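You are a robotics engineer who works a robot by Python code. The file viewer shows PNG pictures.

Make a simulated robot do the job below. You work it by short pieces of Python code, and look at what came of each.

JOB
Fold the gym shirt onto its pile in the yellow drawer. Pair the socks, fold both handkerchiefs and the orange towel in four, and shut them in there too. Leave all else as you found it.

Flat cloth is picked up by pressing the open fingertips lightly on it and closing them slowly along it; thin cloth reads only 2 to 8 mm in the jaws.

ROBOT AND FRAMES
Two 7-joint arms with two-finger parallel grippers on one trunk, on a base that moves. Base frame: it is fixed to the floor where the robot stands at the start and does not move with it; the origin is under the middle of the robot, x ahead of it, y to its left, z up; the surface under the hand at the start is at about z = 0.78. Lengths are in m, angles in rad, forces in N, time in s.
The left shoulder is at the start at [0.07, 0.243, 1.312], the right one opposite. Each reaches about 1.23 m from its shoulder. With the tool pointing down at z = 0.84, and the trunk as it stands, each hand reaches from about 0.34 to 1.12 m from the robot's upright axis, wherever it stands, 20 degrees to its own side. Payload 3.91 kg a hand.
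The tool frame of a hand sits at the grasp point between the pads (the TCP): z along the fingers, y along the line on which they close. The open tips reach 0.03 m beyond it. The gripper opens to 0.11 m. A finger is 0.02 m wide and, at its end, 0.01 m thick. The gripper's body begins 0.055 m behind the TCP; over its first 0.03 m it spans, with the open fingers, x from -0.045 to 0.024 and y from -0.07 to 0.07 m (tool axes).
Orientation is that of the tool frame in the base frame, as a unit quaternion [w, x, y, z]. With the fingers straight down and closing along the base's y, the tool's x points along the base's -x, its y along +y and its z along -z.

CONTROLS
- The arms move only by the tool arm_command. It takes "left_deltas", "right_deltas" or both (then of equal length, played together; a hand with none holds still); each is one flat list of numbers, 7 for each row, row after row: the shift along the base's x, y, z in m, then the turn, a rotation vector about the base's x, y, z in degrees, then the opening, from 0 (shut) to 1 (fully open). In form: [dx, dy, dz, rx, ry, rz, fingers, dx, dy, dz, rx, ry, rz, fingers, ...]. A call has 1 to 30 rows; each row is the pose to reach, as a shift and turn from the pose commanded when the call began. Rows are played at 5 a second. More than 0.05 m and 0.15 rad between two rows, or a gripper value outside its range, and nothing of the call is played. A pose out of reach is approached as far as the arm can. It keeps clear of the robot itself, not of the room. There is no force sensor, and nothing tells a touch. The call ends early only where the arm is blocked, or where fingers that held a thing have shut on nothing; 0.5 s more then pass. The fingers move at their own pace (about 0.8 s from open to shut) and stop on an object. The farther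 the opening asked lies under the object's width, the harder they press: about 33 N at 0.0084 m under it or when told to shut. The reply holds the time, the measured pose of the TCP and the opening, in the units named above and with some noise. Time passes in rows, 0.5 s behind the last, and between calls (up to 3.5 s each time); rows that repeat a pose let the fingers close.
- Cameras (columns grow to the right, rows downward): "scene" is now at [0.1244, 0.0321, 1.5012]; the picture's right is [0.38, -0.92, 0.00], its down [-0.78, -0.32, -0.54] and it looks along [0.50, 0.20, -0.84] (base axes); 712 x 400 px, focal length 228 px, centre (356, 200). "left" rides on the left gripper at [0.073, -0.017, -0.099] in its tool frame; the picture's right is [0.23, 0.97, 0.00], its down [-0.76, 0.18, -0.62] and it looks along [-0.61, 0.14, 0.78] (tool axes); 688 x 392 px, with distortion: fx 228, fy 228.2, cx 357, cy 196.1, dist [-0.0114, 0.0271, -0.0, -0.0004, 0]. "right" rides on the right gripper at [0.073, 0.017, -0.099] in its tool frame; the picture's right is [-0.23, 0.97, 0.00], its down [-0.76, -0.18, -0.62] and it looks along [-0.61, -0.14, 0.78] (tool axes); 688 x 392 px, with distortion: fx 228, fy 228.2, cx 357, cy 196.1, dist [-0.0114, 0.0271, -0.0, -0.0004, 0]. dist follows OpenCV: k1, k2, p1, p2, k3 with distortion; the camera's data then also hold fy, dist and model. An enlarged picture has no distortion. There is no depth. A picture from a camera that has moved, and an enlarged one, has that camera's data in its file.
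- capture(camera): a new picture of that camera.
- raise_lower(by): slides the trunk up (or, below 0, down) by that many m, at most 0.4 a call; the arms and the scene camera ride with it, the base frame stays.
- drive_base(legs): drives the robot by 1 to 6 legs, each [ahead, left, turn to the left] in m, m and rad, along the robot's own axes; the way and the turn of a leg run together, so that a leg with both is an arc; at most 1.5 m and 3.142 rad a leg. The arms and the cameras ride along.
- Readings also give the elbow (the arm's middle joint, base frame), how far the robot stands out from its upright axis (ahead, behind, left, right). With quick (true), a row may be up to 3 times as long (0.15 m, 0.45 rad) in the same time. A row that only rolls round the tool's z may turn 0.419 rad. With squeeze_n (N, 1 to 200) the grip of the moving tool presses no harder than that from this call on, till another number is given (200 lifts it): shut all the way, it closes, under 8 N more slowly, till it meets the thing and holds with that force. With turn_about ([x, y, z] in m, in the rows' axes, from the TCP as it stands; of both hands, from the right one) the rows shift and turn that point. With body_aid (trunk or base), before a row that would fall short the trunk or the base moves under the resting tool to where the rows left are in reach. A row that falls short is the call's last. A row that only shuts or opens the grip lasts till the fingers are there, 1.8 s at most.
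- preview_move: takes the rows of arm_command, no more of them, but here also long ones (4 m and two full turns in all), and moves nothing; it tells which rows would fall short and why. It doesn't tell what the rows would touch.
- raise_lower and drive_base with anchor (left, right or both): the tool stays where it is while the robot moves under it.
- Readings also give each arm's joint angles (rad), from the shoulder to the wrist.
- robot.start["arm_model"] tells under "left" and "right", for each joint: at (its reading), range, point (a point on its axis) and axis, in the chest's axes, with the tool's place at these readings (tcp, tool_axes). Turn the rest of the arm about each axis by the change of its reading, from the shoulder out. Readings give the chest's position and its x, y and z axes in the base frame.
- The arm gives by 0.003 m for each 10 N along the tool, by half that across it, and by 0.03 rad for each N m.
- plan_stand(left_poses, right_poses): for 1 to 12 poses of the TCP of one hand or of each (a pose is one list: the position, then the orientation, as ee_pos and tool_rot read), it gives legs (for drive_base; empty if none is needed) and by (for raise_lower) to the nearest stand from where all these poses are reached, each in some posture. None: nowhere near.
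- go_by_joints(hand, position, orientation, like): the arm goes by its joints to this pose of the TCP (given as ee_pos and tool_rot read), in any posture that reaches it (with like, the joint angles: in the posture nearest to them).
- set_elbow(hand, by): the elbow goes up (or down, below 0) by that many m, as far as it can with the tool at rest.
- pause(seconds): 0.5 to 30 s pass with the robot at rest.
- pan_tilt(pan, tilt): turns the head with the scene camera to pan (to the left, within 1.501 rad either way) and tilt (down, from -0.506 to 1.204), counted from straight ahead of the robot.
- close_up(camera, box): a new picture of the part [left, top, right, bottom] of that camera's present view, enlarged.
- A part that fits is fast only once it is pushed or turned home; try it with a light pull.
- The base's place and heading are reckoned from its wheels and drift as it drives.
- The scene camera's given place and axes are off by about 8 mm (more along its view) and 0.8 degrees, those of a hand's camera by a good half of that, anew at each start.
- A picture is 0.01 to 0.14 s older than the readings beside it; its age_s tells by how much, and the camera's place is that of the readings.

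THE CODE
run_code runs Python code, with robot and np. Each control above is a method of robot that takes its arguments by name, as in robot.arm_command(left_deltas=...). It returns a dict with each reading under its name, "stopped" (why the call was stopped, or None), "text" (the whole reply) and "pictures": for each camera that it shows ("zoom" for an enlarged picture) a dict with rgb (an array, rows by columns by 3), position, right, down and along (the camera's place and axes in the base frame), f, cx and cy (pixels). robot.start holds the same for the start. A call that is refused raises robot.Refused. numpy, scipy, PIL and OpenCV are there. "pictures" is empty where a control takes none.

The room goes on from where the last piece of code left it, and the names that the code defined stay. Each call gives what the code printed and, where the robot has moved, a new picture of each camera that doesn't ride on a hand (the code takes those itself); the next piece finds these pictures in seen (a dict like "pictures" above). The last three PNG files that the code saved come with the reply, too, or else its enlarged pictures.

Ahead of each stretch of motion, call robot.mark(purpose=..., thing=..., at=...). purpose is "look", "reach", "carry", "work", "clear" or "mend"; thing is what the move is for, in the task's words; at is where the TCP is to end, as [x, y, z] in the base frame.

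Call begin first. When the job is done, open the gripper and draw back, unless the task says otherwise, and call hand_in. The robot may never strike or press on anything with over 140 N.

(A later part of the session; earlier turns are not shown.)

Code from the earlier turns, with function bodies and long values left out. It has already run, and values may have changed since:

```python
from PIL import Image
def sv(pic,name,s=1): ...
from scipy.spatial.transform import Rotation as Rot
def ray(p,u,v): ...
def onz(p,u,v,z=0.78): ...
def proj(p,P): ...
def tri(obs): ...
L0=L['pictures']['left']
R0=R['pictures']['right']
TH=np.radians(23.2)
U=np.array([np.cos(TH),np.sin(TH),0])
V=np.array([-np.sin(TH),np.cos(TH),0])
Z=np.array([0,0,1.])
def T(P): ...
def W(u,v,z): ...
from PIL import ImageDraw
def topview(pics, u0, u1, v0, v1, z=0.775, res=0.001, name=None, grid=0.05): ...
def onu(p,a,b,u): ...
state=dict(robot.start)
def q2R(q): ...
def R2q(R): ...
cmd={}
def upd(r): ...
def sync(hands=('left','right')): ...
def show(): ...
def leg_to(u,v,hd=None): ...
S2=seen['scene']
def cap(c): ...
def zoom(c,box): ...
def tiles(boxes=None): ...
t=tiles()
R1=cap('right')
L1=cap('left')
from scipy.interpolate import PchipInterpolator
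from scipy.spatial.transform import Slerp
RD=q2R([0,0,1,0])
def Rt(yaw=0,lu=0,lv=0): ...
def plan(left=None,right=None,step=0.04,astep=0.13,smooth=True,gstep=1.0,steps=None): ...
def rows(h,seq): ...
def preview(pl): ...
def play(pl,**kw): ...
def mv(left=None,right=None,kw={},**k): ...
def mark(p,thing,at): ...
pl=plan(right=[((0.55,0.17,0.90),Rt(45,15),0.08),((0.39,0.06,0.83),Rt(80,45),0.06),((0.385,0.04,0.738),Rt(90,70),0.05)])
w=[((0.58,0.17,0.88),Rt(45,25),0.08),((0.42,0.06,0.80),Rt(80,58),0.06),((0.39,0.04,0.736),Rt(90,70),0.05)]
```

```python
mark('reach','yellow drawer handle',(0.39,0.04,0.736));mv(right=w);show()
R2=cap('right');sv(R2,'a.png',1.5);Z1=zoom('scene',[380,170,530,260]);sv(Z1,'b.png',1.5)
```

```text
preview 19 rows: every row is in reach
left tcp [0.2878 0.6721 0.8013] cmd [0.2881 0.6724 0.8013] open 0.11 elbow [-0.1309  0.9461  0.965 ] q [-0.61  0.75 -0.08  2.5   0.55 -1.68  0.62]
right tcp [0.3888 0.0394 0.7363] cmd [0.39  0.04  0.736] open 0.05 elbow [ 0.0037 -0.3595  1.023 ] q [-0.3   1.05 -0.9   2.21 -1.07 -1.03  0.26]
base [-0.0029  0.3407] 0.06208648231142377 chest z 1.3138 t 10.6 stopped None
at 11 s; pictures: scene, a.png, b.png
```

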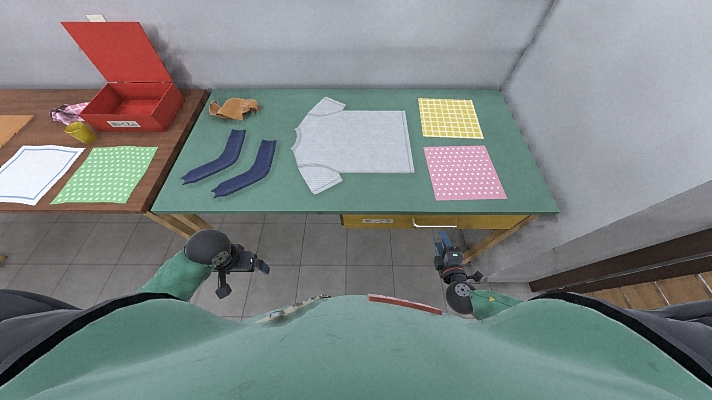

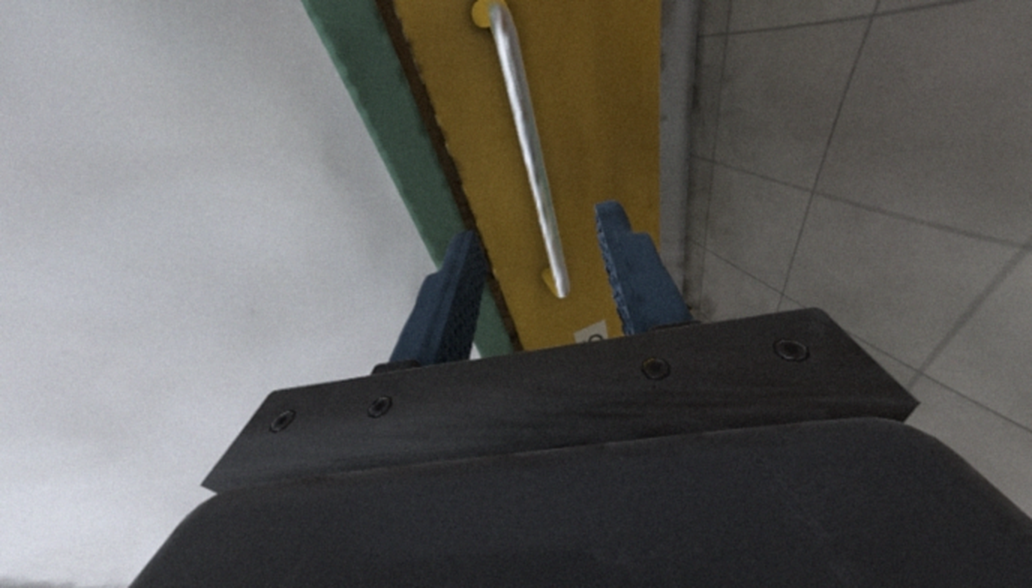

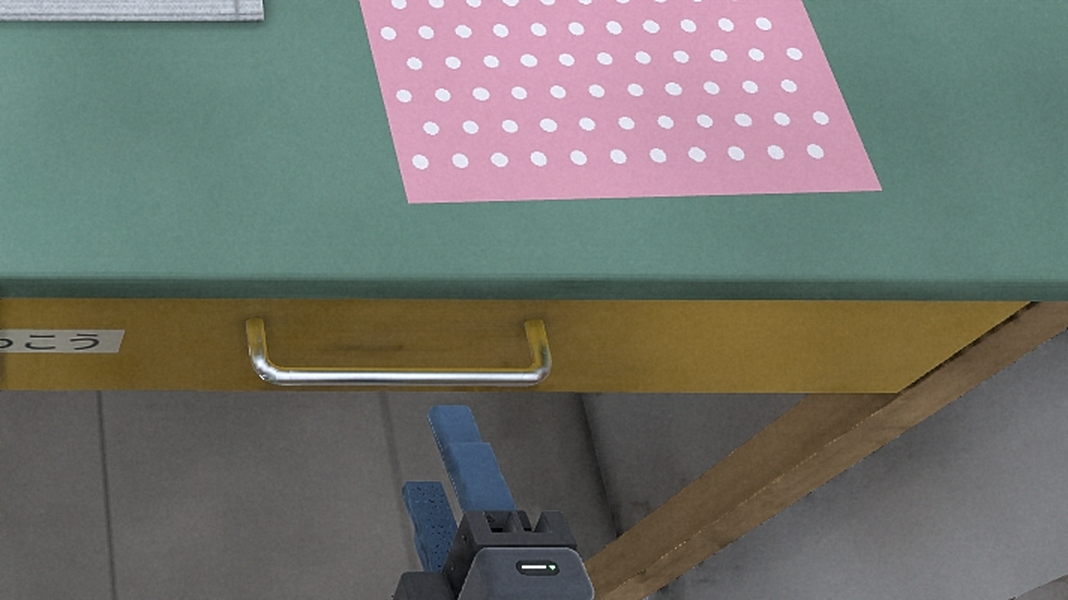

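```python
for a,b in [((268,372),(562,292)),((540,372),(499,14)),((254,322),(548,275)),((534,323),(483,13))]:
    X,e=tri([(Z1,a[0]/1.5,a[1]/1.5),(R2,b[0]/1.5,b[1]/1.5)]);print(T(X),e)
def tool(h,p): return np.array(state[h+'_ee_pos'])+q2R(state[h+'_tool_rot']).apply(p)
for pt in [(0,-0.035,0.03),(0,-0.025,0.03),(0,0.025,0.03),(0.01,-0.025,0.03),(-0.01,-0.025,0.03),(0.01,0.025,0.03),(-0.01,0.025,0.03)]:
    print(pt,T(tool('right',pt)),proj(Z1,tool('right',pt))*1.5,proj(R2,tool('right',pt))*1.5)
```

```text
[0.4661 0.113  0.7033] [np.float64(0.00279125708367825), np.float64(0.002791257083678339)]
[ 0.4635 -0.0384  0.705 ] [np.float64(0.0003564111792093611), np.float64(0.0003564111792092644)]
[0.4972 0.1172 0.7027] [np.float64(0.0023599677109433334), np.float64(0.002359967710943162)]
[ 0.4944 -0.0416  0.7041] [np.float64(4.888204540909735e-05), np.float64(4.888204540924753e-05)]
(0, -0.035, 0.03) [0.4289 0.0396 0.7589] [[444.6784 391.309 ]] [[457.5894 260.8449]]
(0, -0.025, 0.03) [0.4255 0.0396 0.7495] [[440.1266 404.2775]] [[478.938  256.4784]]
(0, 0.025, 0.03) [0.4084 0.0395 0.7025] [[418.4239 466.1102]] [[591.998  233.4082]]
(0.01, -0.025, 0.03) [0.4256 0.0296 0.7495] [[459.1054 404.2292]] [[471.2003 236.8777]]
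(-0.01, -0.025, 0.03) [0.4255 0.0496 0.7495] [[421.1479 404.3257]] [[486.0817 274.5724]]
(0.01, 0.025, 0.03) [0.4084 0.0295 0.7026] [[436.6685 466.064 ]] [[588.8193 211.7964]]
(-0.01, 0.025, 0.03) [0.4084 0.0495 0.7025] [[400.1794 466.1564]] [[594.9172 253.2799]]
at 11 s; pictures: none, as the robot has not moved
```

```python
mark('reach','yellow drawer handle',(0.452,0.038,0.708))
mv(right=[((0.452,0.038,0.708),None,0.04)],step=0.025)
mv(right=[(None,None,0.0)]);show()
R3=cap('right');sv(R3,'a.png',1.2)
```

```text
preview 3 rows: every row is in reach
preview 1 rows: every row is in reach
left tcp [0.2877 0.6723 0.8009] cmd [0.2881 0.6724 0.8013] open 0.11 elbow [-0.1309  0.9461  0.965 ] q [-0.61  0.75 -0.08  2.5   0.55 -1.68  0.62]
right tcp [0.4523 0.0378 0.7118] cmd [0.452 0.038 0.708] open 0.0097 elbow [ 0.0253 -0.3394  0.991 ] q [-0.21  0.98 -0.87  2.11 -1.01 -0.95  0.23]
base [-0.0029  0.3407] 0.11938226182450297 chest z 1.314 t 12.9 stopped None
at 13 s; pictures: scene, a.png
```

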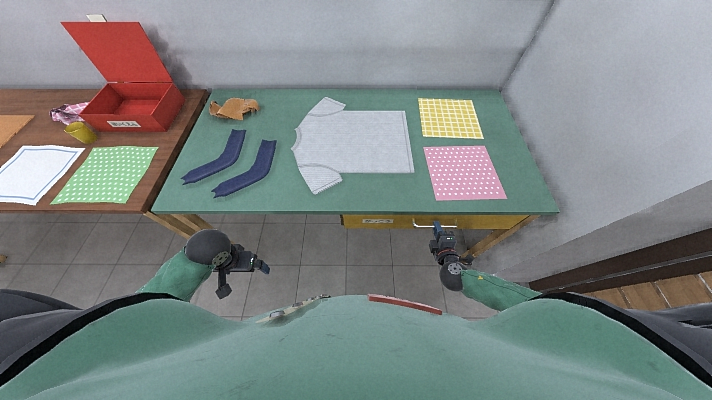

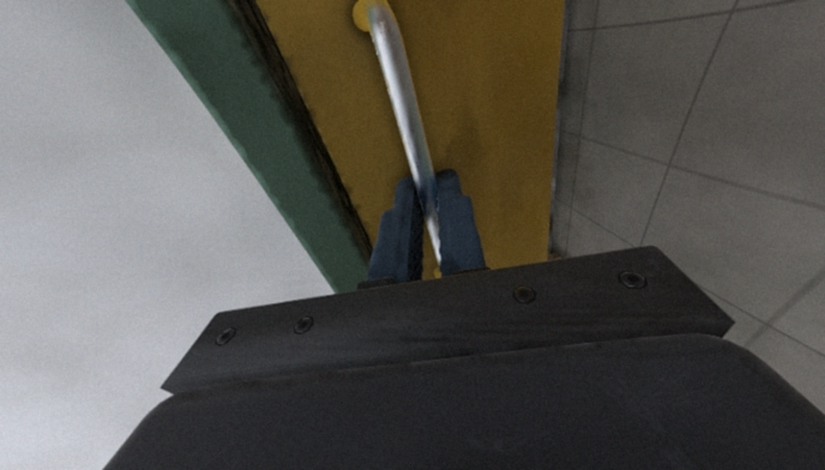

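```python
def ease(h,p1,n,R1=None,g=None):
    p0,R0,g0=cmd[h];p1=W(*p1);R1=R0 if R1 is None else R1;g1=g0 if g is None else g/0.11
    s=0.5-0.5*np.cos(np.pi*np.arange(1,n+1)/n);sl=Slerp([0,1],Rot.concatenate([R0,R1]))
    return [(p0+(p1-p0)*x,sl(x),g0+(g1-g0)*x) for x in s]
mark('work','pull the yellow drawer open',(0.172,0.038,0.712))
seq=ease('right',(0.172,0.038,0.712),13)
seq=[(np.r_[a[:2],0.712],b,c) for a,b,c in seq]
play({'right':seq});show()
Z2=zoom('scene',[320,180,600,337]);sv(Z2,'a.png',1.6)
```

```text
left tcp [0.2877 0.672  0.8013] cmd [0.2881 0.6724 0.8013] open 0.11 elbow [-0.1309  0.9461  0.965 ] q [-0.61  0.75 -0.08  2.5   0.55 -1.68  0.62]
right tcp [0.1751 0.0382 0.712 ] cmd [0.172 0.038 0.712] open 0.0098 elbow [-0.0762 -0.3656  1.063 ] q [-0.6   1.07 -1.03  2.18 -1.48 -1.24  0.47]
base [-0.0029  0.3407] 0.06208648231142377 chest z 1.3138 t 16.0 stopped None
at 16 s; pictures: scene, a.png
```

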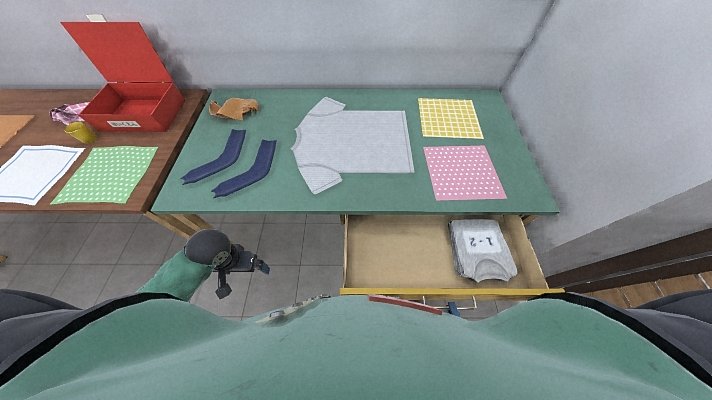

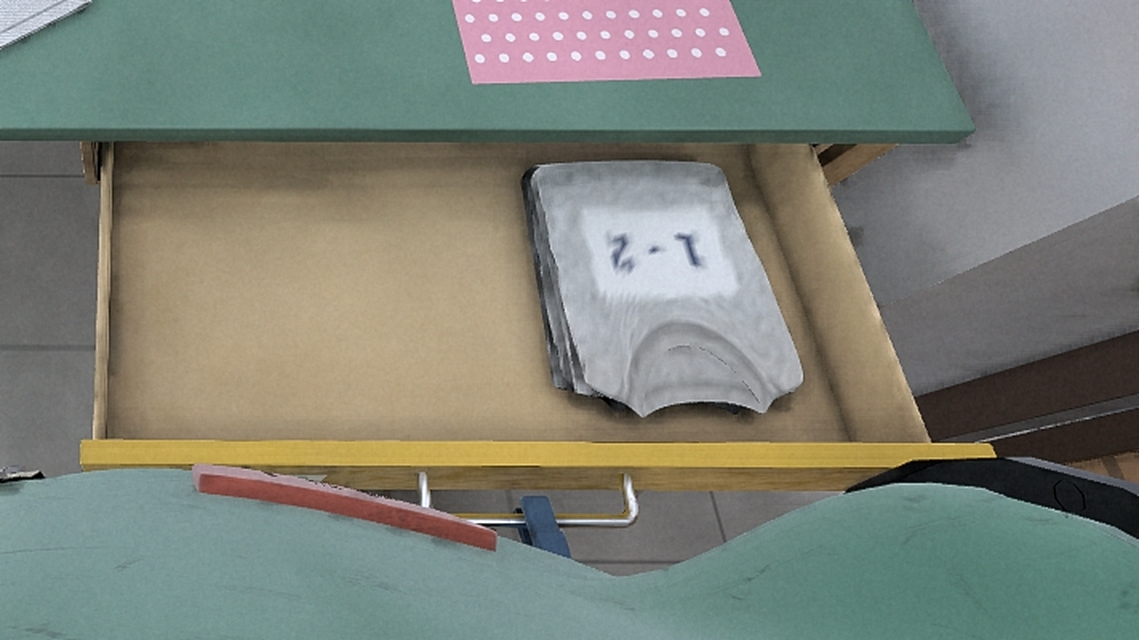

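```python
Z3=zoom('scene',[425,205,555,295]);sv(Z3,'b.png',1.8)
k=1.6
for n,a,b,zs in [('front top L',81,441,[0.745,0.755]),('front top R',990,444,[0.745,0.755]),('front top L outer',81,468,[0.745,0.755]),('side L',107,150,[0.745]),('side R',812,148,[0.745]),('side R',930,442,[0.745]),('floor R',850,440,[0.63,0.64,0.65]),('floor R',752,175,[0.63,0.64,0.65]),
  ('pile',535,168,[0.66,0.68,0.7]),('pile',722,166,[0.66,0.68,0.7]),('pile',802,385,[0.66,0.68,0.7]),('pile',585,390,[0.66,0.68,0.7]),('pile bottom',555,388,[0.63,0.64,0.65]),('pile bottom',522,172,[0.63,0.64,0.65])]:
    print(n,[T(onz(Z2,a/k,b/k,zz)) for zz in zs])
Z4=zoom('scene',[280,85,430,205]);sv(Z4,'c.png',1.8)
topview([cap('scene'),Z2],0.15,0.6,-0.35,0.45,z=0.68,res=0.0007,name='a.png')
```

```text
front top L [array([0.2343, 0.3875, 0.745 ]), array([0.2328, 0.3868, 0.755 ])]
front top R [array([ 0.2338, -0.3074,  0.745 ]), array([ 0.2323, -0.2988,  0.755 ])]
front top L outer [array([0.2151, 0.3868, 0.745 ]), array([0.2138, 0.3861, 0.755 ])]
side L [array([0.4809, 0.3734, 0.745 ])]
side R [array([ 0.4843, -0.2603,  0.745 ])]
side R [array([ 0.2351, -0.2621,  0.745 ])]
floor R [array([ 0.2543, -0.2837,  0.63  ]), array([ 0.2527, -0.2766,  0.64  ]), array([ 0.2512, -0.2694,  0.65  ])]
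floor R [array([ 0.5094, -0.2795,  0.63  ]), array([ 0.5049, -0.2724,  0.64  ]), array([ 0.5004, -0.2653,  0.65  ])]
pile [array([ 0.503 , -0.0462,  0.66  ]), array([ 0.4938, -0.037 ,  0.68  ]), array([ 0.4847, -0.0279,  0.7   ])]
pile [array([ 0.5056, -0.2317,  0.66  ]), array([ 0.4963, -0.2181,  0.68  ]), array([ 0.4871, -0.2045,  0.7   ])]
pile [array([ 0.2951, -0.2373,  0.66  ]), array([ 0.2909, -0.2236,  0.68  ]), array([ 0.2867, -0.2099,  0.7   ])]
pile [array([ 0.2904, -0.046 ,  0.66  ]), array([ 0.2863, -0.0369,  0.68  ]), array([ 0.2822, -0.0277,  0.7   ])]
pile bottom [array([ 0.2982, -0.033 ,  0.63  ]), array([ 0.2962, -0.0287,  0.64  ]), array([ 0.2941, -0.0244,  0.65  ])]
pile bottom [array([ 0.5122, -0.0457,  0.63  ]), array([ 0.5077, -0.0413,  0.64  ]), array([ 0.5032, -0.0368,  0.65  ])]
at 16 s; pictures: b.png, c.png, a.png
```

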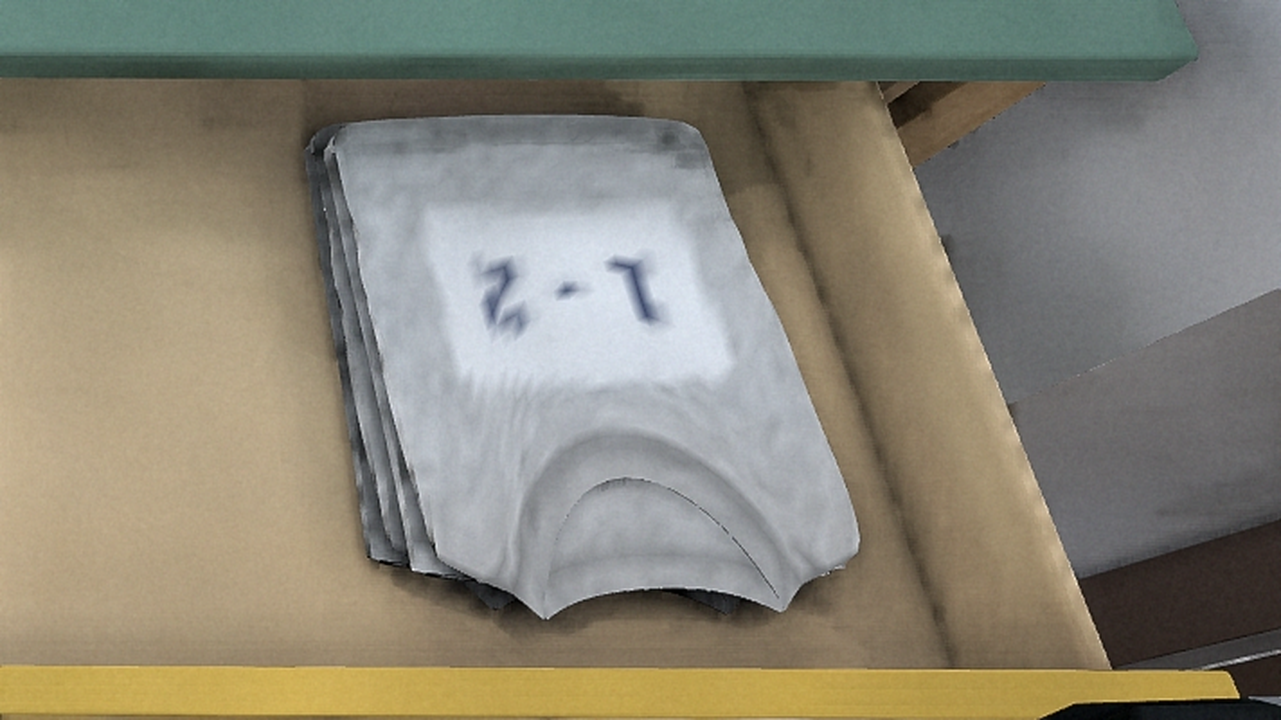

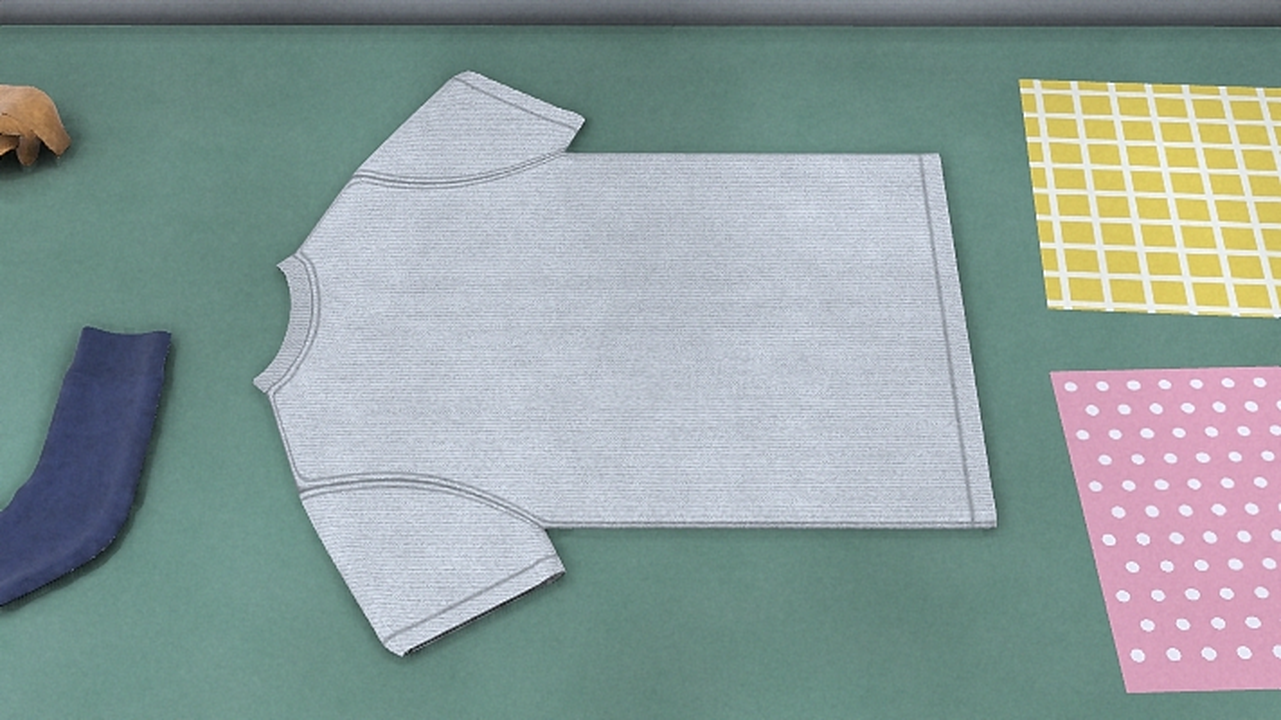

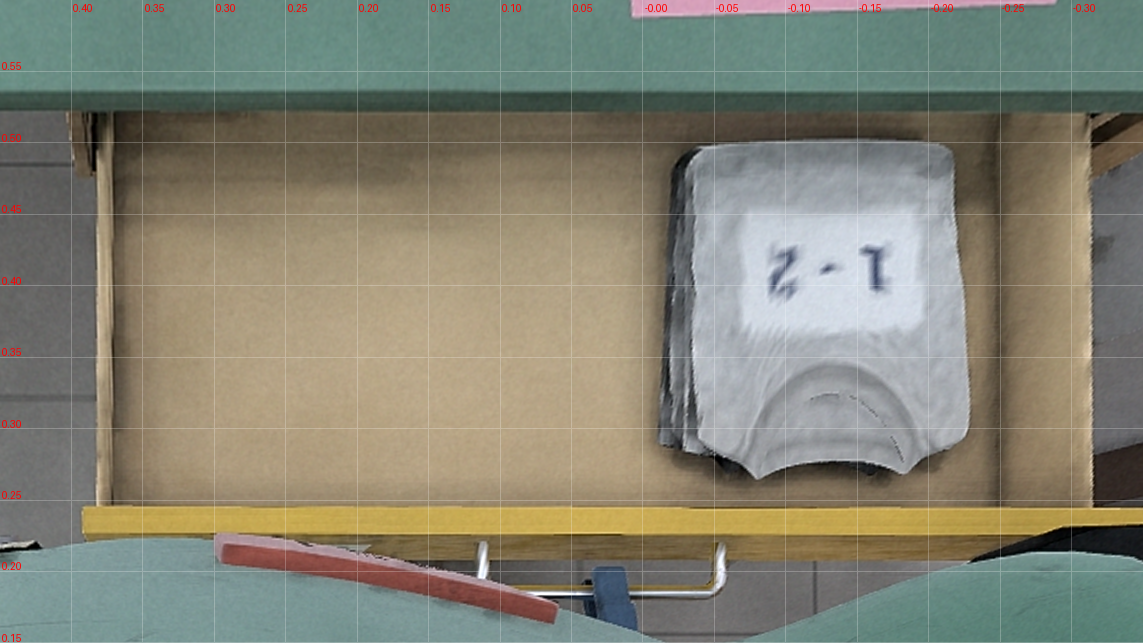

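```python
mark('work','pull the yellow drawer open',(0.122,0.038,0.712))
play({'right':ease('right',(0.122,0.038,0.712),5)});show()
```

```text
left tcp [0.2876 0.6722 0.8013] cmd [0.2881 0.6724 0.8013] open 0.11 elbow [-0.1309  0.9461  0.965 ] q [-0.61  0.75 -0.08  2.5   0.55 -1.68  0.62]
right tcp [0.1249 0.0383 0.712 ] cmd [0.122 0.038 0.712] open 0.0098 elbow [-0.0906 -0.3637  1.071 ] q [-0.64  1.07 -1.07  2.16 -1.56 -1.3   0.51]
base [-0.0029  0.3407] 0.11938226182450297 chest z 1.3145 t 17.4 stopped None
at 17 s; pictures: scene
```

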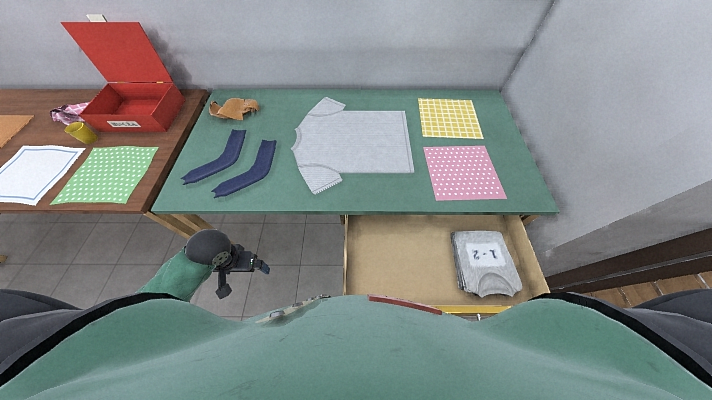

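```python
ZT=0.778
def tip(u,v,h,R):
    # TCP (table frame) so that the lowest edge of the finger tips is at (u,v), h above the table
    zt=R.apply([0,0,1]);xt=R.apply([1,0,0])
    s=-np.clip(xt[2]/0.15,-1,1)
    P=W(u,v,ZT+h)-0.03*zt-0.01*s*xt
    return tuple(T(P))
def wp(u,v,h,R,g=None): return (tip(u,v,h,R),R,g)
mark('clear','yellow drawer handle',(0.09,0.038,0.725))
mv(right=[(None,None,0.04)])
Rn=Rt(0,20)
pl=plan(right=[((0.088,0.038,0.724),None,0.04),((0.11,0.04,0.80),Rt(85,70),0.04),((0.33,0.07,0.835),Rt(50,62),0.04),((0.52,0.12,0.86),Rt(15,38),0.04),wp(0.670,0.143,0.035,Rn,0.04)],
        left=[((0.295,0.67,0.803),None,0.11),((0.32,0.66,0.815),None,0.10),((0.42,0.60,0.85),Rt(0,8),0.08),((0.51,0.52,0.865),Rt(0,15),0.06),wp(0.583,0.475,0.035,Rn,0.04)],step=0.045)
if preview(pl):
    mark('reach','gym shirt, near sleeve and hem corner',tip(0.670,0.143,0.035,Rn));play(pl);show()
    R4=cap('right');L4=cap('left');sv(R4,'a.png',1.5);sv(L4,'b.png',1.5)
```

```text
preview 1 rows: every row is in reach
preview 18 rows: every row is in reach
left tcp [0.5822 0.4753 0.8437] cmd [0.5821 0.475  0.8446] open 0.04 elbow [0.1715 0.7784 0.819 ] q [ 0.15  0.41 -0.54  2.19  0.24 -1.79  0.68]
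right tcp [0.6688 0.1429 0.8438] cmd [0.6691 0.143  0.8446] open 0.0398 elbow [ 0.2392 -0.1678  0.87  ] q [ 0.3   0.55 -0.56  2.04  0.43 -1.68  0.7 ]
base [-0.0029  0.3408] 0.11938226182450297 chest z 1.3138 t 23.4 stopped None
at 23 s; pictures: scene, a.png, b.png
```

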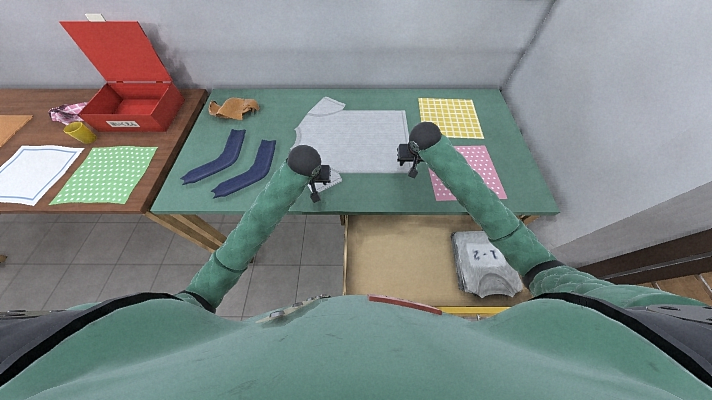

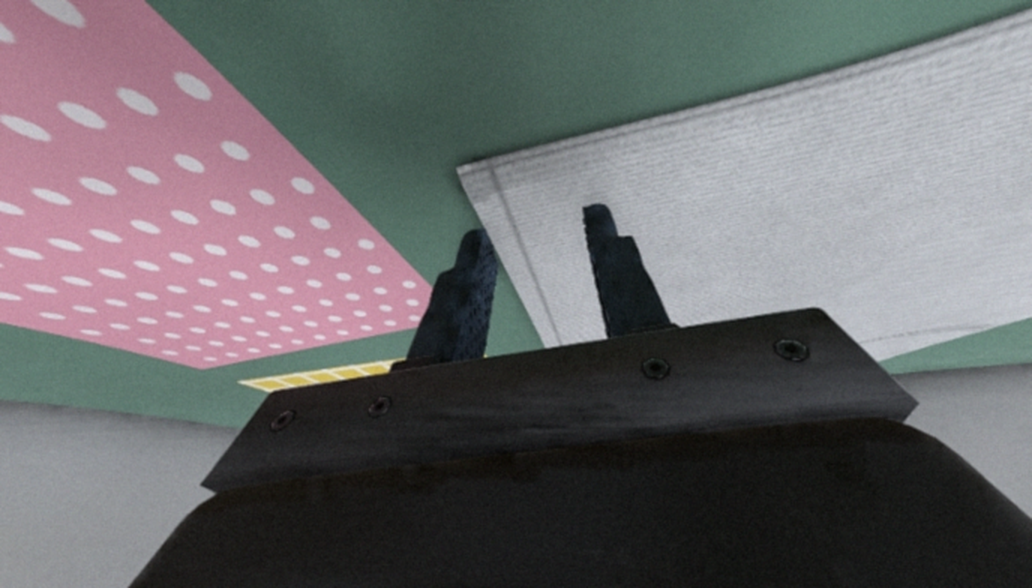

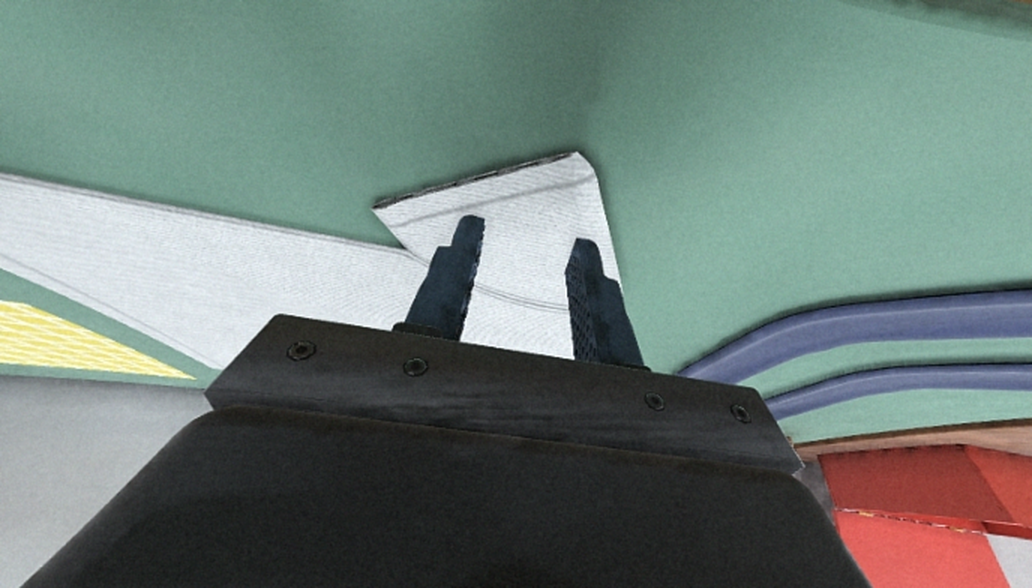

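```python
k4=1.8
print('hem',[T(onz(R4,457/1.5,168/1.5,zz)) for zz in(0.778,0.782,0.786)],[T(onz(Z4,996/k4,524/k4,zz)) for zz in(0.778,0.786)]); X,e=tri([(R4,457/1.5,168/1.5),(Z4,996/k4,524/k4)]);print(T(X),e)
print('sleeve low',[T(onz(L4,372/1.5,209/1.5,zz)) for zz in(0.778,0.782,0.786)],[T(onz(Z4,565/k4,571/k4,zz)) for zz in(0.778,0.786)]); X,e=tri([(L4,372/1.5,209/1.5),(Z4,565/k4,571/k4)]);print(T(X),e)
print('sleeve tip',[T(onz(L4,578/1.5,152/1.5,zz)) for zz in(0.778,0.782,0.786)],[T(onz(Z4,403/k4,657/k4,zz)) for zz in(0.778,0.786)]); X,e=tri([(L4,578/1.5,152/1.5),(Z4,403/k4,657/k4)]);print(T(X),e)
X,e=tri([(R4,205/1.5,368/1.5),(R0,525/1.5,123/1.5)]);print('pink',T(X),e)
def overlay(h,pic,name,s=1):
    im=Image.fromarray(pic['rgb']);im=im.resize((int(im.width*s),int(im.height*s)),Image.LANCZOS);d=ImageDraw.Draw(im);g=state[h+'_opening']/2
    for sy in(-1,1):
        q=proj(pic,np.array([tool(h,(x,sy*y,0.03)) for x,y in[(0.01,g),(0.01,g+0.01),(-0.01,g+0.01),(-0.01,g),(0.01,g)]]))
        d.line([tuple((a+0.5)*s-0.5) for a in q],fill=(255,0,0))
    im.save(name)
RZ=zoom('right',[270,95,450,200]);overlay('right',RZ,'a.png',1.5)
LZ=zoom('left',[265,90,445,195]);overlay('left',LZ,'b.png',1.5)
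```

```text
hem [array([0.6594, 0.1139, 0.778 ]), array([0.6566, 0.1153, 0.782 ]), array([0.6538, 0.1167, 0.786 ])] [array([0.6578, 0.1106, 0.778 ]), array([0.6518, 0.1131, 0.786 ])]
[0.7015 0.0926 0.7187] [np.float64(0.0006963431104529774), np.float64(0.0006963431104530675)]
sleeve low [array([0.634 , 0.3888, 0.778 ]), array([0.6293, 0.3909, 0.782 ]), array([0.6246, 0.393 , 0.786 ])] [array([0.62  , 0.3905, 0.778 ]), array([0.6144, 0.3899, 0.786 ])]
[0.6183 0.3923 0.7868] [np.float64(0.004268364736641136), np.float64(0.004268364736641466)]
sleeve tip [array([0.5698, 0.4868, 0.778 ]), array([0.567, 0.486, 0.782]), array([0.5643, 0.4851, 0.786 ])] [array([0.5556, 0.4881, 0.778 ]), array([0.5507, 0.4864, 0.786 ])]
[0.4403 0.447  0.9682] [np.float64(0.0012210860659717857), np.float64(0.0012210860659720567)]
pink [ 0.8068 -0.1994  0.7733] [np.float64(0.0008451562962225656), np.float64(0.0008451562962226261)]
at 23 s; pictures: a.png, b.png
```

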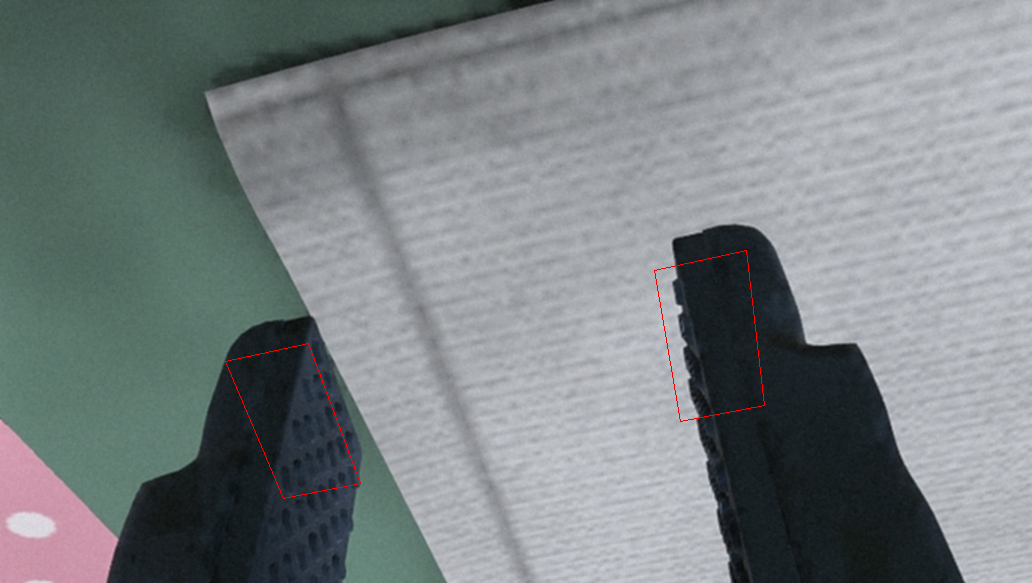

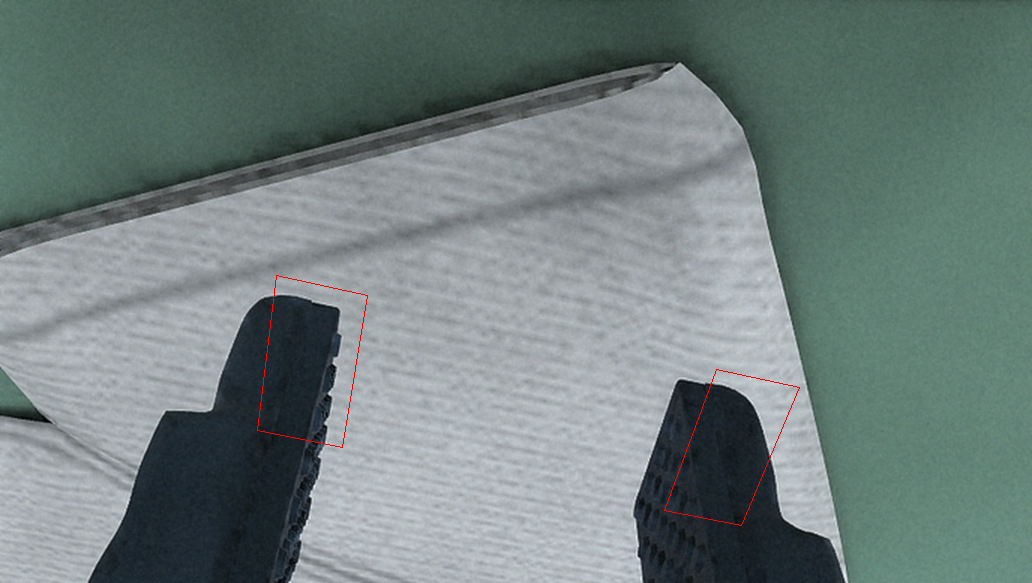

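```python
from scipy.optimize import least_squares
def toolpose_of(pic,h):
    # recover nominal tool pose from the camera data
    Rc=np.array([pic['right'],pic['down'],pic['along']]).T
    return Rc@NOM[h][1].T, pic['position']-Rc@NOM[h][1].T@NOM[h][0]
NOM={}
for h,pic in(('left',L4),('right',R4)):
    Rr=q2R(state[h+'_tool_rot']).as_matrix();NOM[h]=(np.array([0.073,-0.017 if h=='left' else 0.017,-0.099]),Rr.T@np.array([pic['right'],pic['down'],pic['along']]).T)
    print(Rr.T@(pic['position']-np.array(state[h+'_ee_pos'])))
CAL={'left':np.zeros(6),'right':np.zeros(6),'scene':np.zeros(6)}
def corr(pic,c):
    q=dict(pic);Rc=np.array([pic['right'],pic['down'],pic['along']]).T
    q['position']=pic['position']+Rc@c[:3];Rn_=Rc@Rot.from_rotvec(c[3:]).as_matrix()
    q['right'],q['down'],q['along']=Rn_.T;return q
FO={'right':[(RZ,-0.02,314/1.5,318/1.5),(RZ,0.02,673/1.5,238/1.5),(R0,-0.055,410/1.5,245/1.5),(R0,0.055,671/1.5,188/1.5)],
    'left':[(LZ,-0.02,338/1.5,308/1.5),(LZ,0.02,678/1.5,381/1.5),(L0,-0.055,402/1.5,201/1.5),(L0,0.055,648/1.5,253/1.5)]}
# shared features (picture, camera, u, v)
FE=[[(R4,'right',457/1.5,168/1.5),(Z4,'scene',996/k4,524/k4)],
    [(L4,'left',372/1.5,209/1.5),(Z4,'scene',565/k4,571/k4)],
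    [(L4,'left',578/1.5,152/1.5),(Z4,'scene',403/k4,657/k4)],
    [(L4,'left',195/1.5,378/1.5),(R4,'right',487/1.5,356/1.5)][:1]+[(Z4,'scene',1019/k4,79/k4)],
    [(R1,'right',773/1.5,208/1.5),(Z4,'scene',277/k4,265/k4)],
    [(R1,'right',247/1.5,414/1.5),(Z4,'scene',939/k4,153/k4)],
    [(R4,'right',205/1.5,368/1.5),(S2,'scene',485.5,145.5)],
    [(R1,'right',33/1.5,491/1.5),(S2,'scene',473,100)]]
FH=[0.003,0.004,0.003,0.001,0.003,0.003,0.001,0.001]
def res(x):
    C={'left':x[:6],'right':x[6:12],'scene':x[12:18]};zt=x[18];o=[]
    for h in FO:
        for pic,y,a,b in FO[h]:
            Rr,pp=toolpose_of(pic,h);P=pp+Rr@np.array([0.01,y+np.sign(y)*x[19],0.03])
            o+=list((proj(corr(pic,C[h]),P)[0]-[a,b])/pic['f']*228/0.8)
    for i,f in enumerate(FE):
        P=np.r_[x[20+2*i:22+2*i],zt+FH[i]]
        for pic,c,a,b in f: o+=list((proj(corr(pic,C[c]),P)[0]-[a,b])/pic['f']*228/0.8)
    for c,s in(('left',0.55),('right',0.55),('scene',1)): o+=list(C[c][:3]/(0.005*s))+list(C[c][3:]/(0.008*s))
    o+=[(zt-0.78)/0.005,x[19]/0.0007]
    return o
x0=np.r_[np.zeros(18),0.778,0,np.concatenate([onz(f[-1][0],f[-1][2],f[-1][3])[:2] for f in FE])]
s=least_squares(res,x0,x_scale=0.005);x=s.x
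print(x[:6],x[6:12],x[12:18],x[18:20],np.round(s.fun,1));print(np.sqrt(np.diag(np.linalg.inv(s.jac.T@s.jac)))[:20])
for i in range(len(FE)): print(T(np.r_[x[20+2*i:22+2*i],0]))
```

```text
[ 0.0734 -0.017  -0.0982]
[ 0.0735  0.0174 -0.0982]
[ 0.0037 -0.0005 -0.0075  0.0008  0.0014  0.0006] [-0.0007  0.0019  0.0003 -0.0026 -0.0022  0.0002] [ 0.0009 -0.003   0.003   0.0031 -0.0031  0.0021] [0.7747 0.0003] [ 0.6 -0.4 -0.5  0.4 -0.1 -0.4  0.   0.2  0.5  0.3 -0.2 -0.1 -0.9 -0.2  0.8  0.2  0.1  0.1  0.3  0.6  0.2 -0.2  0.6 -0.7  0.  -0.1  0.  -0.5 -0.   0.1 -0.1
  0.   0.   0.   0.1  0.2 -0.3  0.2 -0.8 -0.2 -0.1  0.4 -0.5  0.1  0.1 -0.1  0.3  0.2  1.3 -0.2 -2.7  0.2  0.3  0.1 -0.3  0.7  0.1 -0.6 -0.5  0.   0.2 -0.6
  0.6  0.4 -0.4  0.3 -1.1  0.5]
[0.0006 0.0007 0.0012 0.0037 0.0035 0.0032 0.0006 0.0007 0.0011 0.0039 0.0033 0.0032 0.004  0.0039 0.0039 0.0042 0.0043 0.0038 0.0021 0.0003]
[0.662  0.1117 0.    ]
[0.629  0.3904 0.    ]
[0.5646 0.4902 0.    ]
[1.1186 0.0362 0.    ]
[0.902  0.6142 0.    ]
[1.027  0.1146 0.    ]
[ 0.8073 -0.2025  0.    ]
[ 1.1028 -0.2273  0.    ]
at 23 s; pictures: none, as the robot has not moved
```

```python
CAL={'left':x[:6].copy(),'right':x[6:12].copy(),'scene':x[12:18].copy()}
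def cap(c): return corr(robot.capture(camera=c)['pictures'][c],CAL[c])
def zoom(c,box): return corr(robot.close_up(camera=c,box=[int(b) for b in box])['pictures']['zoom'],CAL[c])
ZT=0.776
def tiph(h):
    R=q2R(state[h+'_tool_rot']);return min(tool(h,(sx*0.01,sy*(state[h+'_opening']/2+0.003),0.03))[2] for sx in(-1,1) for sy in(-1,1))
def lag():
    for h in('left','right'): print(h,'tip z %.4f'%tiph(h),'lag',T(np.array(state[h+'_ee_pos'])-cmd[h][0])*1000,'open',state[h+'_opening'])
Rn=Rt(0,30)
for e in(-20,-30,-40):
    Re=Rt(0,e);print(e)
    preview(plan(left=[wp(0.588,0.479,0,Rn),wp(0.74,0.47,0.12,Rt(0,0)),wp(0.88,0.46,0.015,Re)],right=[wp(0.674,0.143,0,Rn),wp(0.74,0.16,0.06,Rt(0,0)),wp(0.795,0.163,0.015,Re)]))
mark('reach','gym shirt, near sleeve and hem corner',tip(0.674,0.143,0,Rn))
mv(left=[wp(0.588,0.479,0.010,Rn),wp(0.588,0.479,0.0,Rn)],right=[wp(0.674,0.143,0.010,Rn),wp(0.674,0.143,0.0,Rn)],steps=[0.015,0.005]);lag()
sv(zoom('right',[240,80,480,220]),'a.png',1.3);sv(zoom('left',[235,75,475,215]),'b.png',1.3)
```

```text
-20
preview 12 rows: every row is in reach
-30
preview 12 rows: every row is in reach
-40
preview 13 rows: every row is in reach
preview 4 rows: every row is in reach
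left tip z 0.7819 lag [-0.5387  0.333   5.9192] open 0.0399
right tip z 0.7815 lag [-0.6857  0.0157  5.5192] open 0.0397
at 25 s; pictures: scene, a.png, b.png
```

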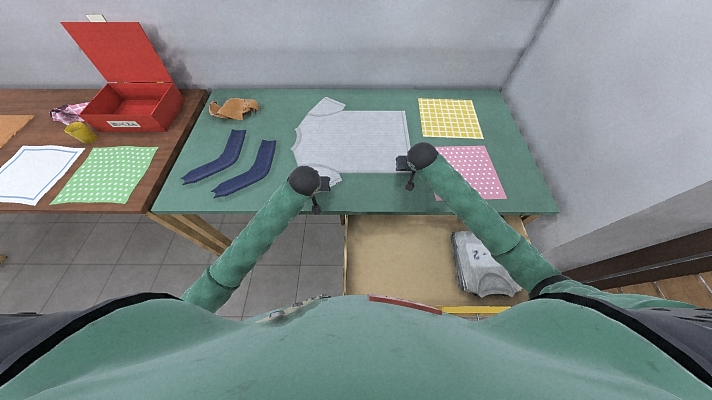

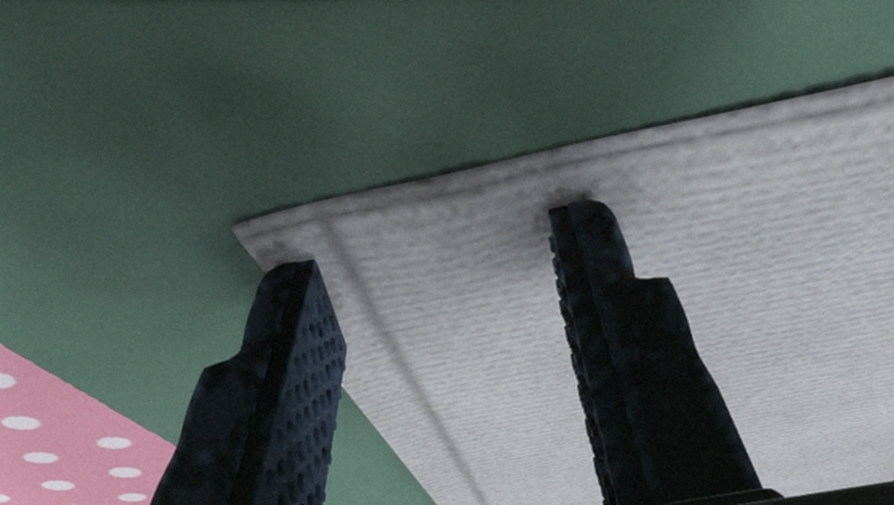

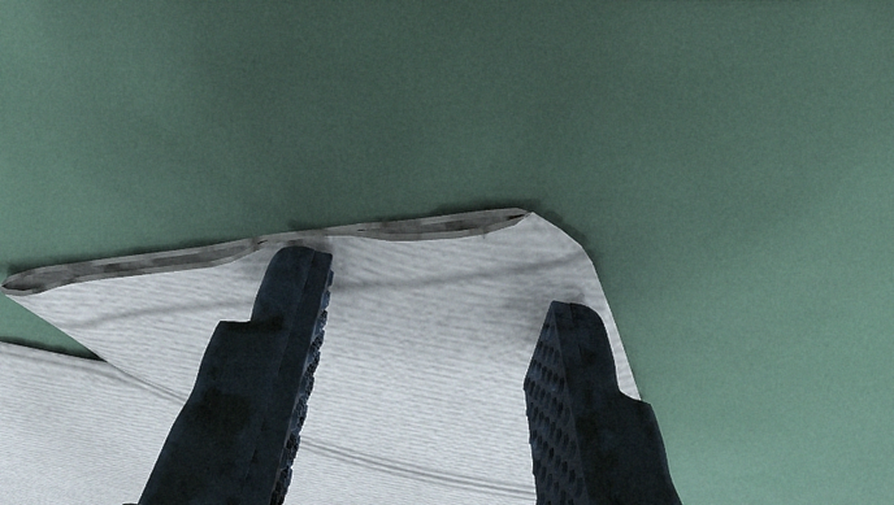

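```python
ZT=0.780
def pinch(shift,n=6,dz=0.0):
    # shift: {hand:(du,dv)} TCP travel while closing
    pl={}
    for h,sft in shift.items():
        p0,R0,g0=cmd[h];seq=[]
        for i in range(1,n+1):
            s=max(0,(i-0.5))/(n-0.5)
            seq.append((p0+W(sft[0]*s,sft[1]*s,dz),R0,g0*(1-i/n)))
        seq.append(seq[-1]);pl[h]=seq
    return play(pl)
mark('work','pinch the gym shirt',tip(0.674,0.16,0,Rn))
pinch({'left':(0,0),'right':(0,0.017)},dz=0.0038);lag()
sv(zoom('right',[240,80,480,220]),'a.png',1.3);sv(zoom('left',[235,75,475,215]),'b.png',1.3);sv(zoom('scene',[280,95,440,205]),'c.png',1.5)
```

```text
left tip z 0.7823 lag [-0.4731 -0.0216  2.5192] open 0.0031
right tip z 0.7817 lag [ 0.1944 -1.477   1.9192] open 0.0081
at 26 s; pictures: scene, a.png, b.png, c.png
```

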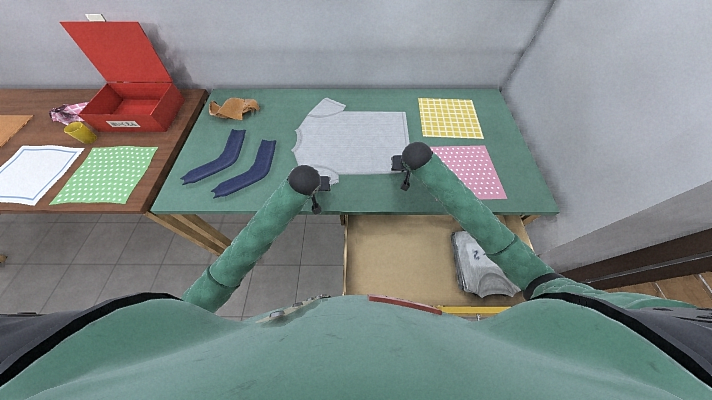

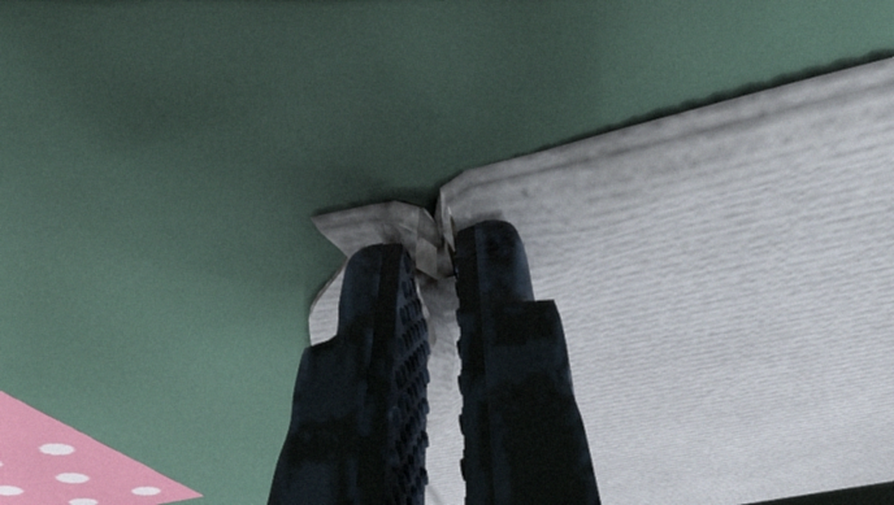

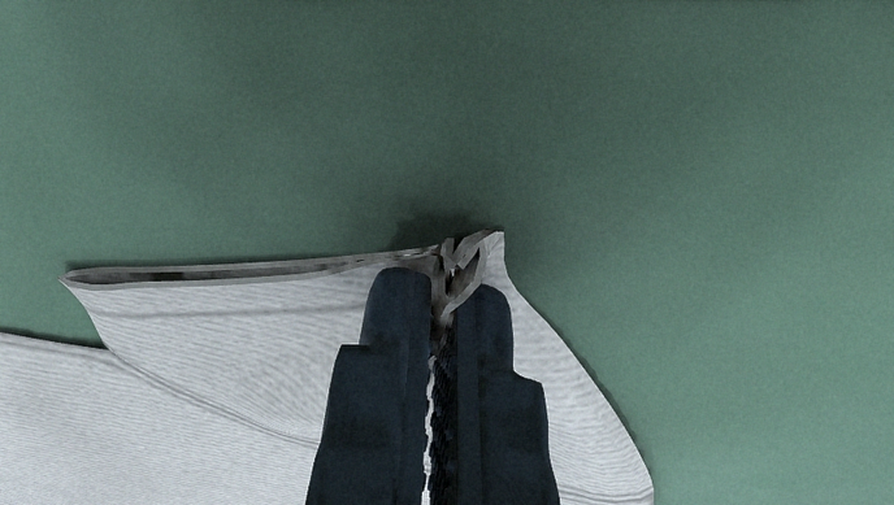

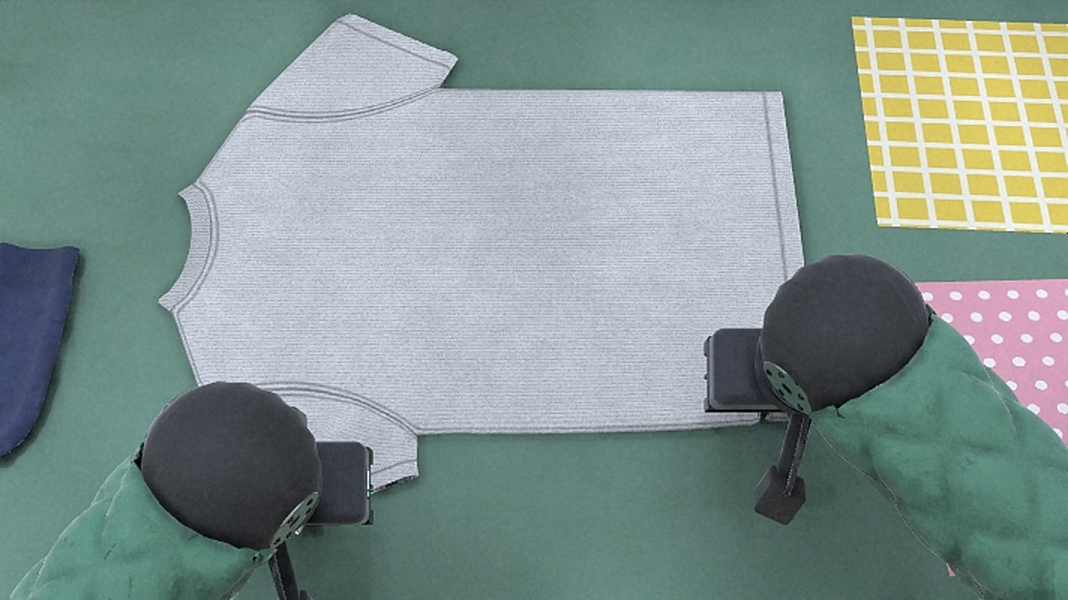

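```python
def contact(h):
    # (u,v,height) of the lowest tip edge, from the commanded pose
    p0,R,_=cmd[h];xt=R.apply([1,0,0]);s=-np.clip(xt[2]/0.15,-1,1)
    return T(p0+0.03*R.apply([0,0,1])+0.01*s*xt)-[0,0,ZT]
def arc(h,end,R1,H,n,hend=0.012,R0=None,rs=(0.0,1.0),g=None):
    p0,R0,g0=cmd[h]
    t0=p0+0.03*R0.apply([0,0,1]);t1=W(*tip(end[0],end[1],hend,R1))+0.03*R1.apply([0,0,1])
    sl=Slerp([0,1],Rot.concatenate([R0,R1]));seq=[]
    for i in range(1,n+1):
        x=i/n;x=0.5*x+0.5*(0.5-0.5*np.cos(np.pi*x));ph=np.pi*x
        s=0.35*x+0.65*(0.5-0.5*np.cos(ph))
        R=sl(float(np.clip((i/n-rs[0])/(rs[1]-rs[0]),0,1)))
        t=t0+(t1-t0)*s+Z*H*np.sin(ph)
        seq.append((t-0.03*R.apply([0,0,1]),R,g0))
    return seq
def chk(pl):
    for h,s in pl.items():
        pr=[cmd[h]]+s
        print(h,'max step',max(np.linalg.norm(a[0]-b[0]) for a,b in zip(pr,pr[1:])),max((a[1].inv()*b[1]).magnitude() for a,b in zip(pr,pr[1:])))
    return preview(pl)
def tv(name='a.png',box=(0.5,1.2,0.0,0.75),z=0.783,res=0.0008):
    sc=cap('scene');u0,u1,v0,v1=box
    q=proj(sc,np.array([W(u,v,z) for u in(u0,u1) for v in(v0,v1)]))
    b=[max(0,q[:,0].min()),max(0,q[:,1].min()),min(711,q[:,0].max()),min(399,q[:,1].max())]
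    zz=zoom('scene',b);topview([sc,zz],*box,z=z,res=res,name=name);return zz
tv('a.png')
Re=Rt(0,-40)
pl={'left':arc('left',(0.868,0.479),Re,0.105,16,0.016),'right':arc('right',(0.790,0.160),Re,0.05,16,0.016)}
if chk(pl):
    mark('work','fold the near side of the gym shirt',tip(0.79,0.16,0.016,Re));play(pl);lag();show()
    sv(zoom('scene',[280,95,440,205]),'b.png',1.5)
    Image.fromarray(np.hstack([cap('left')['rgb'],cap('right')['rgb']])).save('c.png')
```

```text
left max step 0.031408097677752836 0.07635815477475223
right max step 0.013954672453494589 0.07635815477475223
preview 16 rows: every row is in reach
left tip z 0.7949 lag [-1.0795 -0.5016 -1.0092] open 0.003
right tip z 0.7953 lag [-0.2167 -0.0753 -0.7092] open 0.0027
left tcp [0.8785 0.4785 0.8244] cmd [0.8796 0.479  0.8254] open 0.003 elbow [0.5537 0.6853 1.101 ] q [ 1.15  0.26 -1.36  0.78  1.56 -1.94  0.53]
right tcp [0.8014 0.1599 0.8247] cmd [0.8016 0.16   0.8254] open 0.0027 elbow [ 0.5028 -0.1089  1.061 ] q [ 1.02  0.45 -1.24  1.14  1.53 -1.98  0.7 ]
base [-0.0029  0.3407] 0.06208648231142377 chest z 1.314 t 30.4 stopped None
at 31 s; pictures: scene, a.png, b.png, c.png
```

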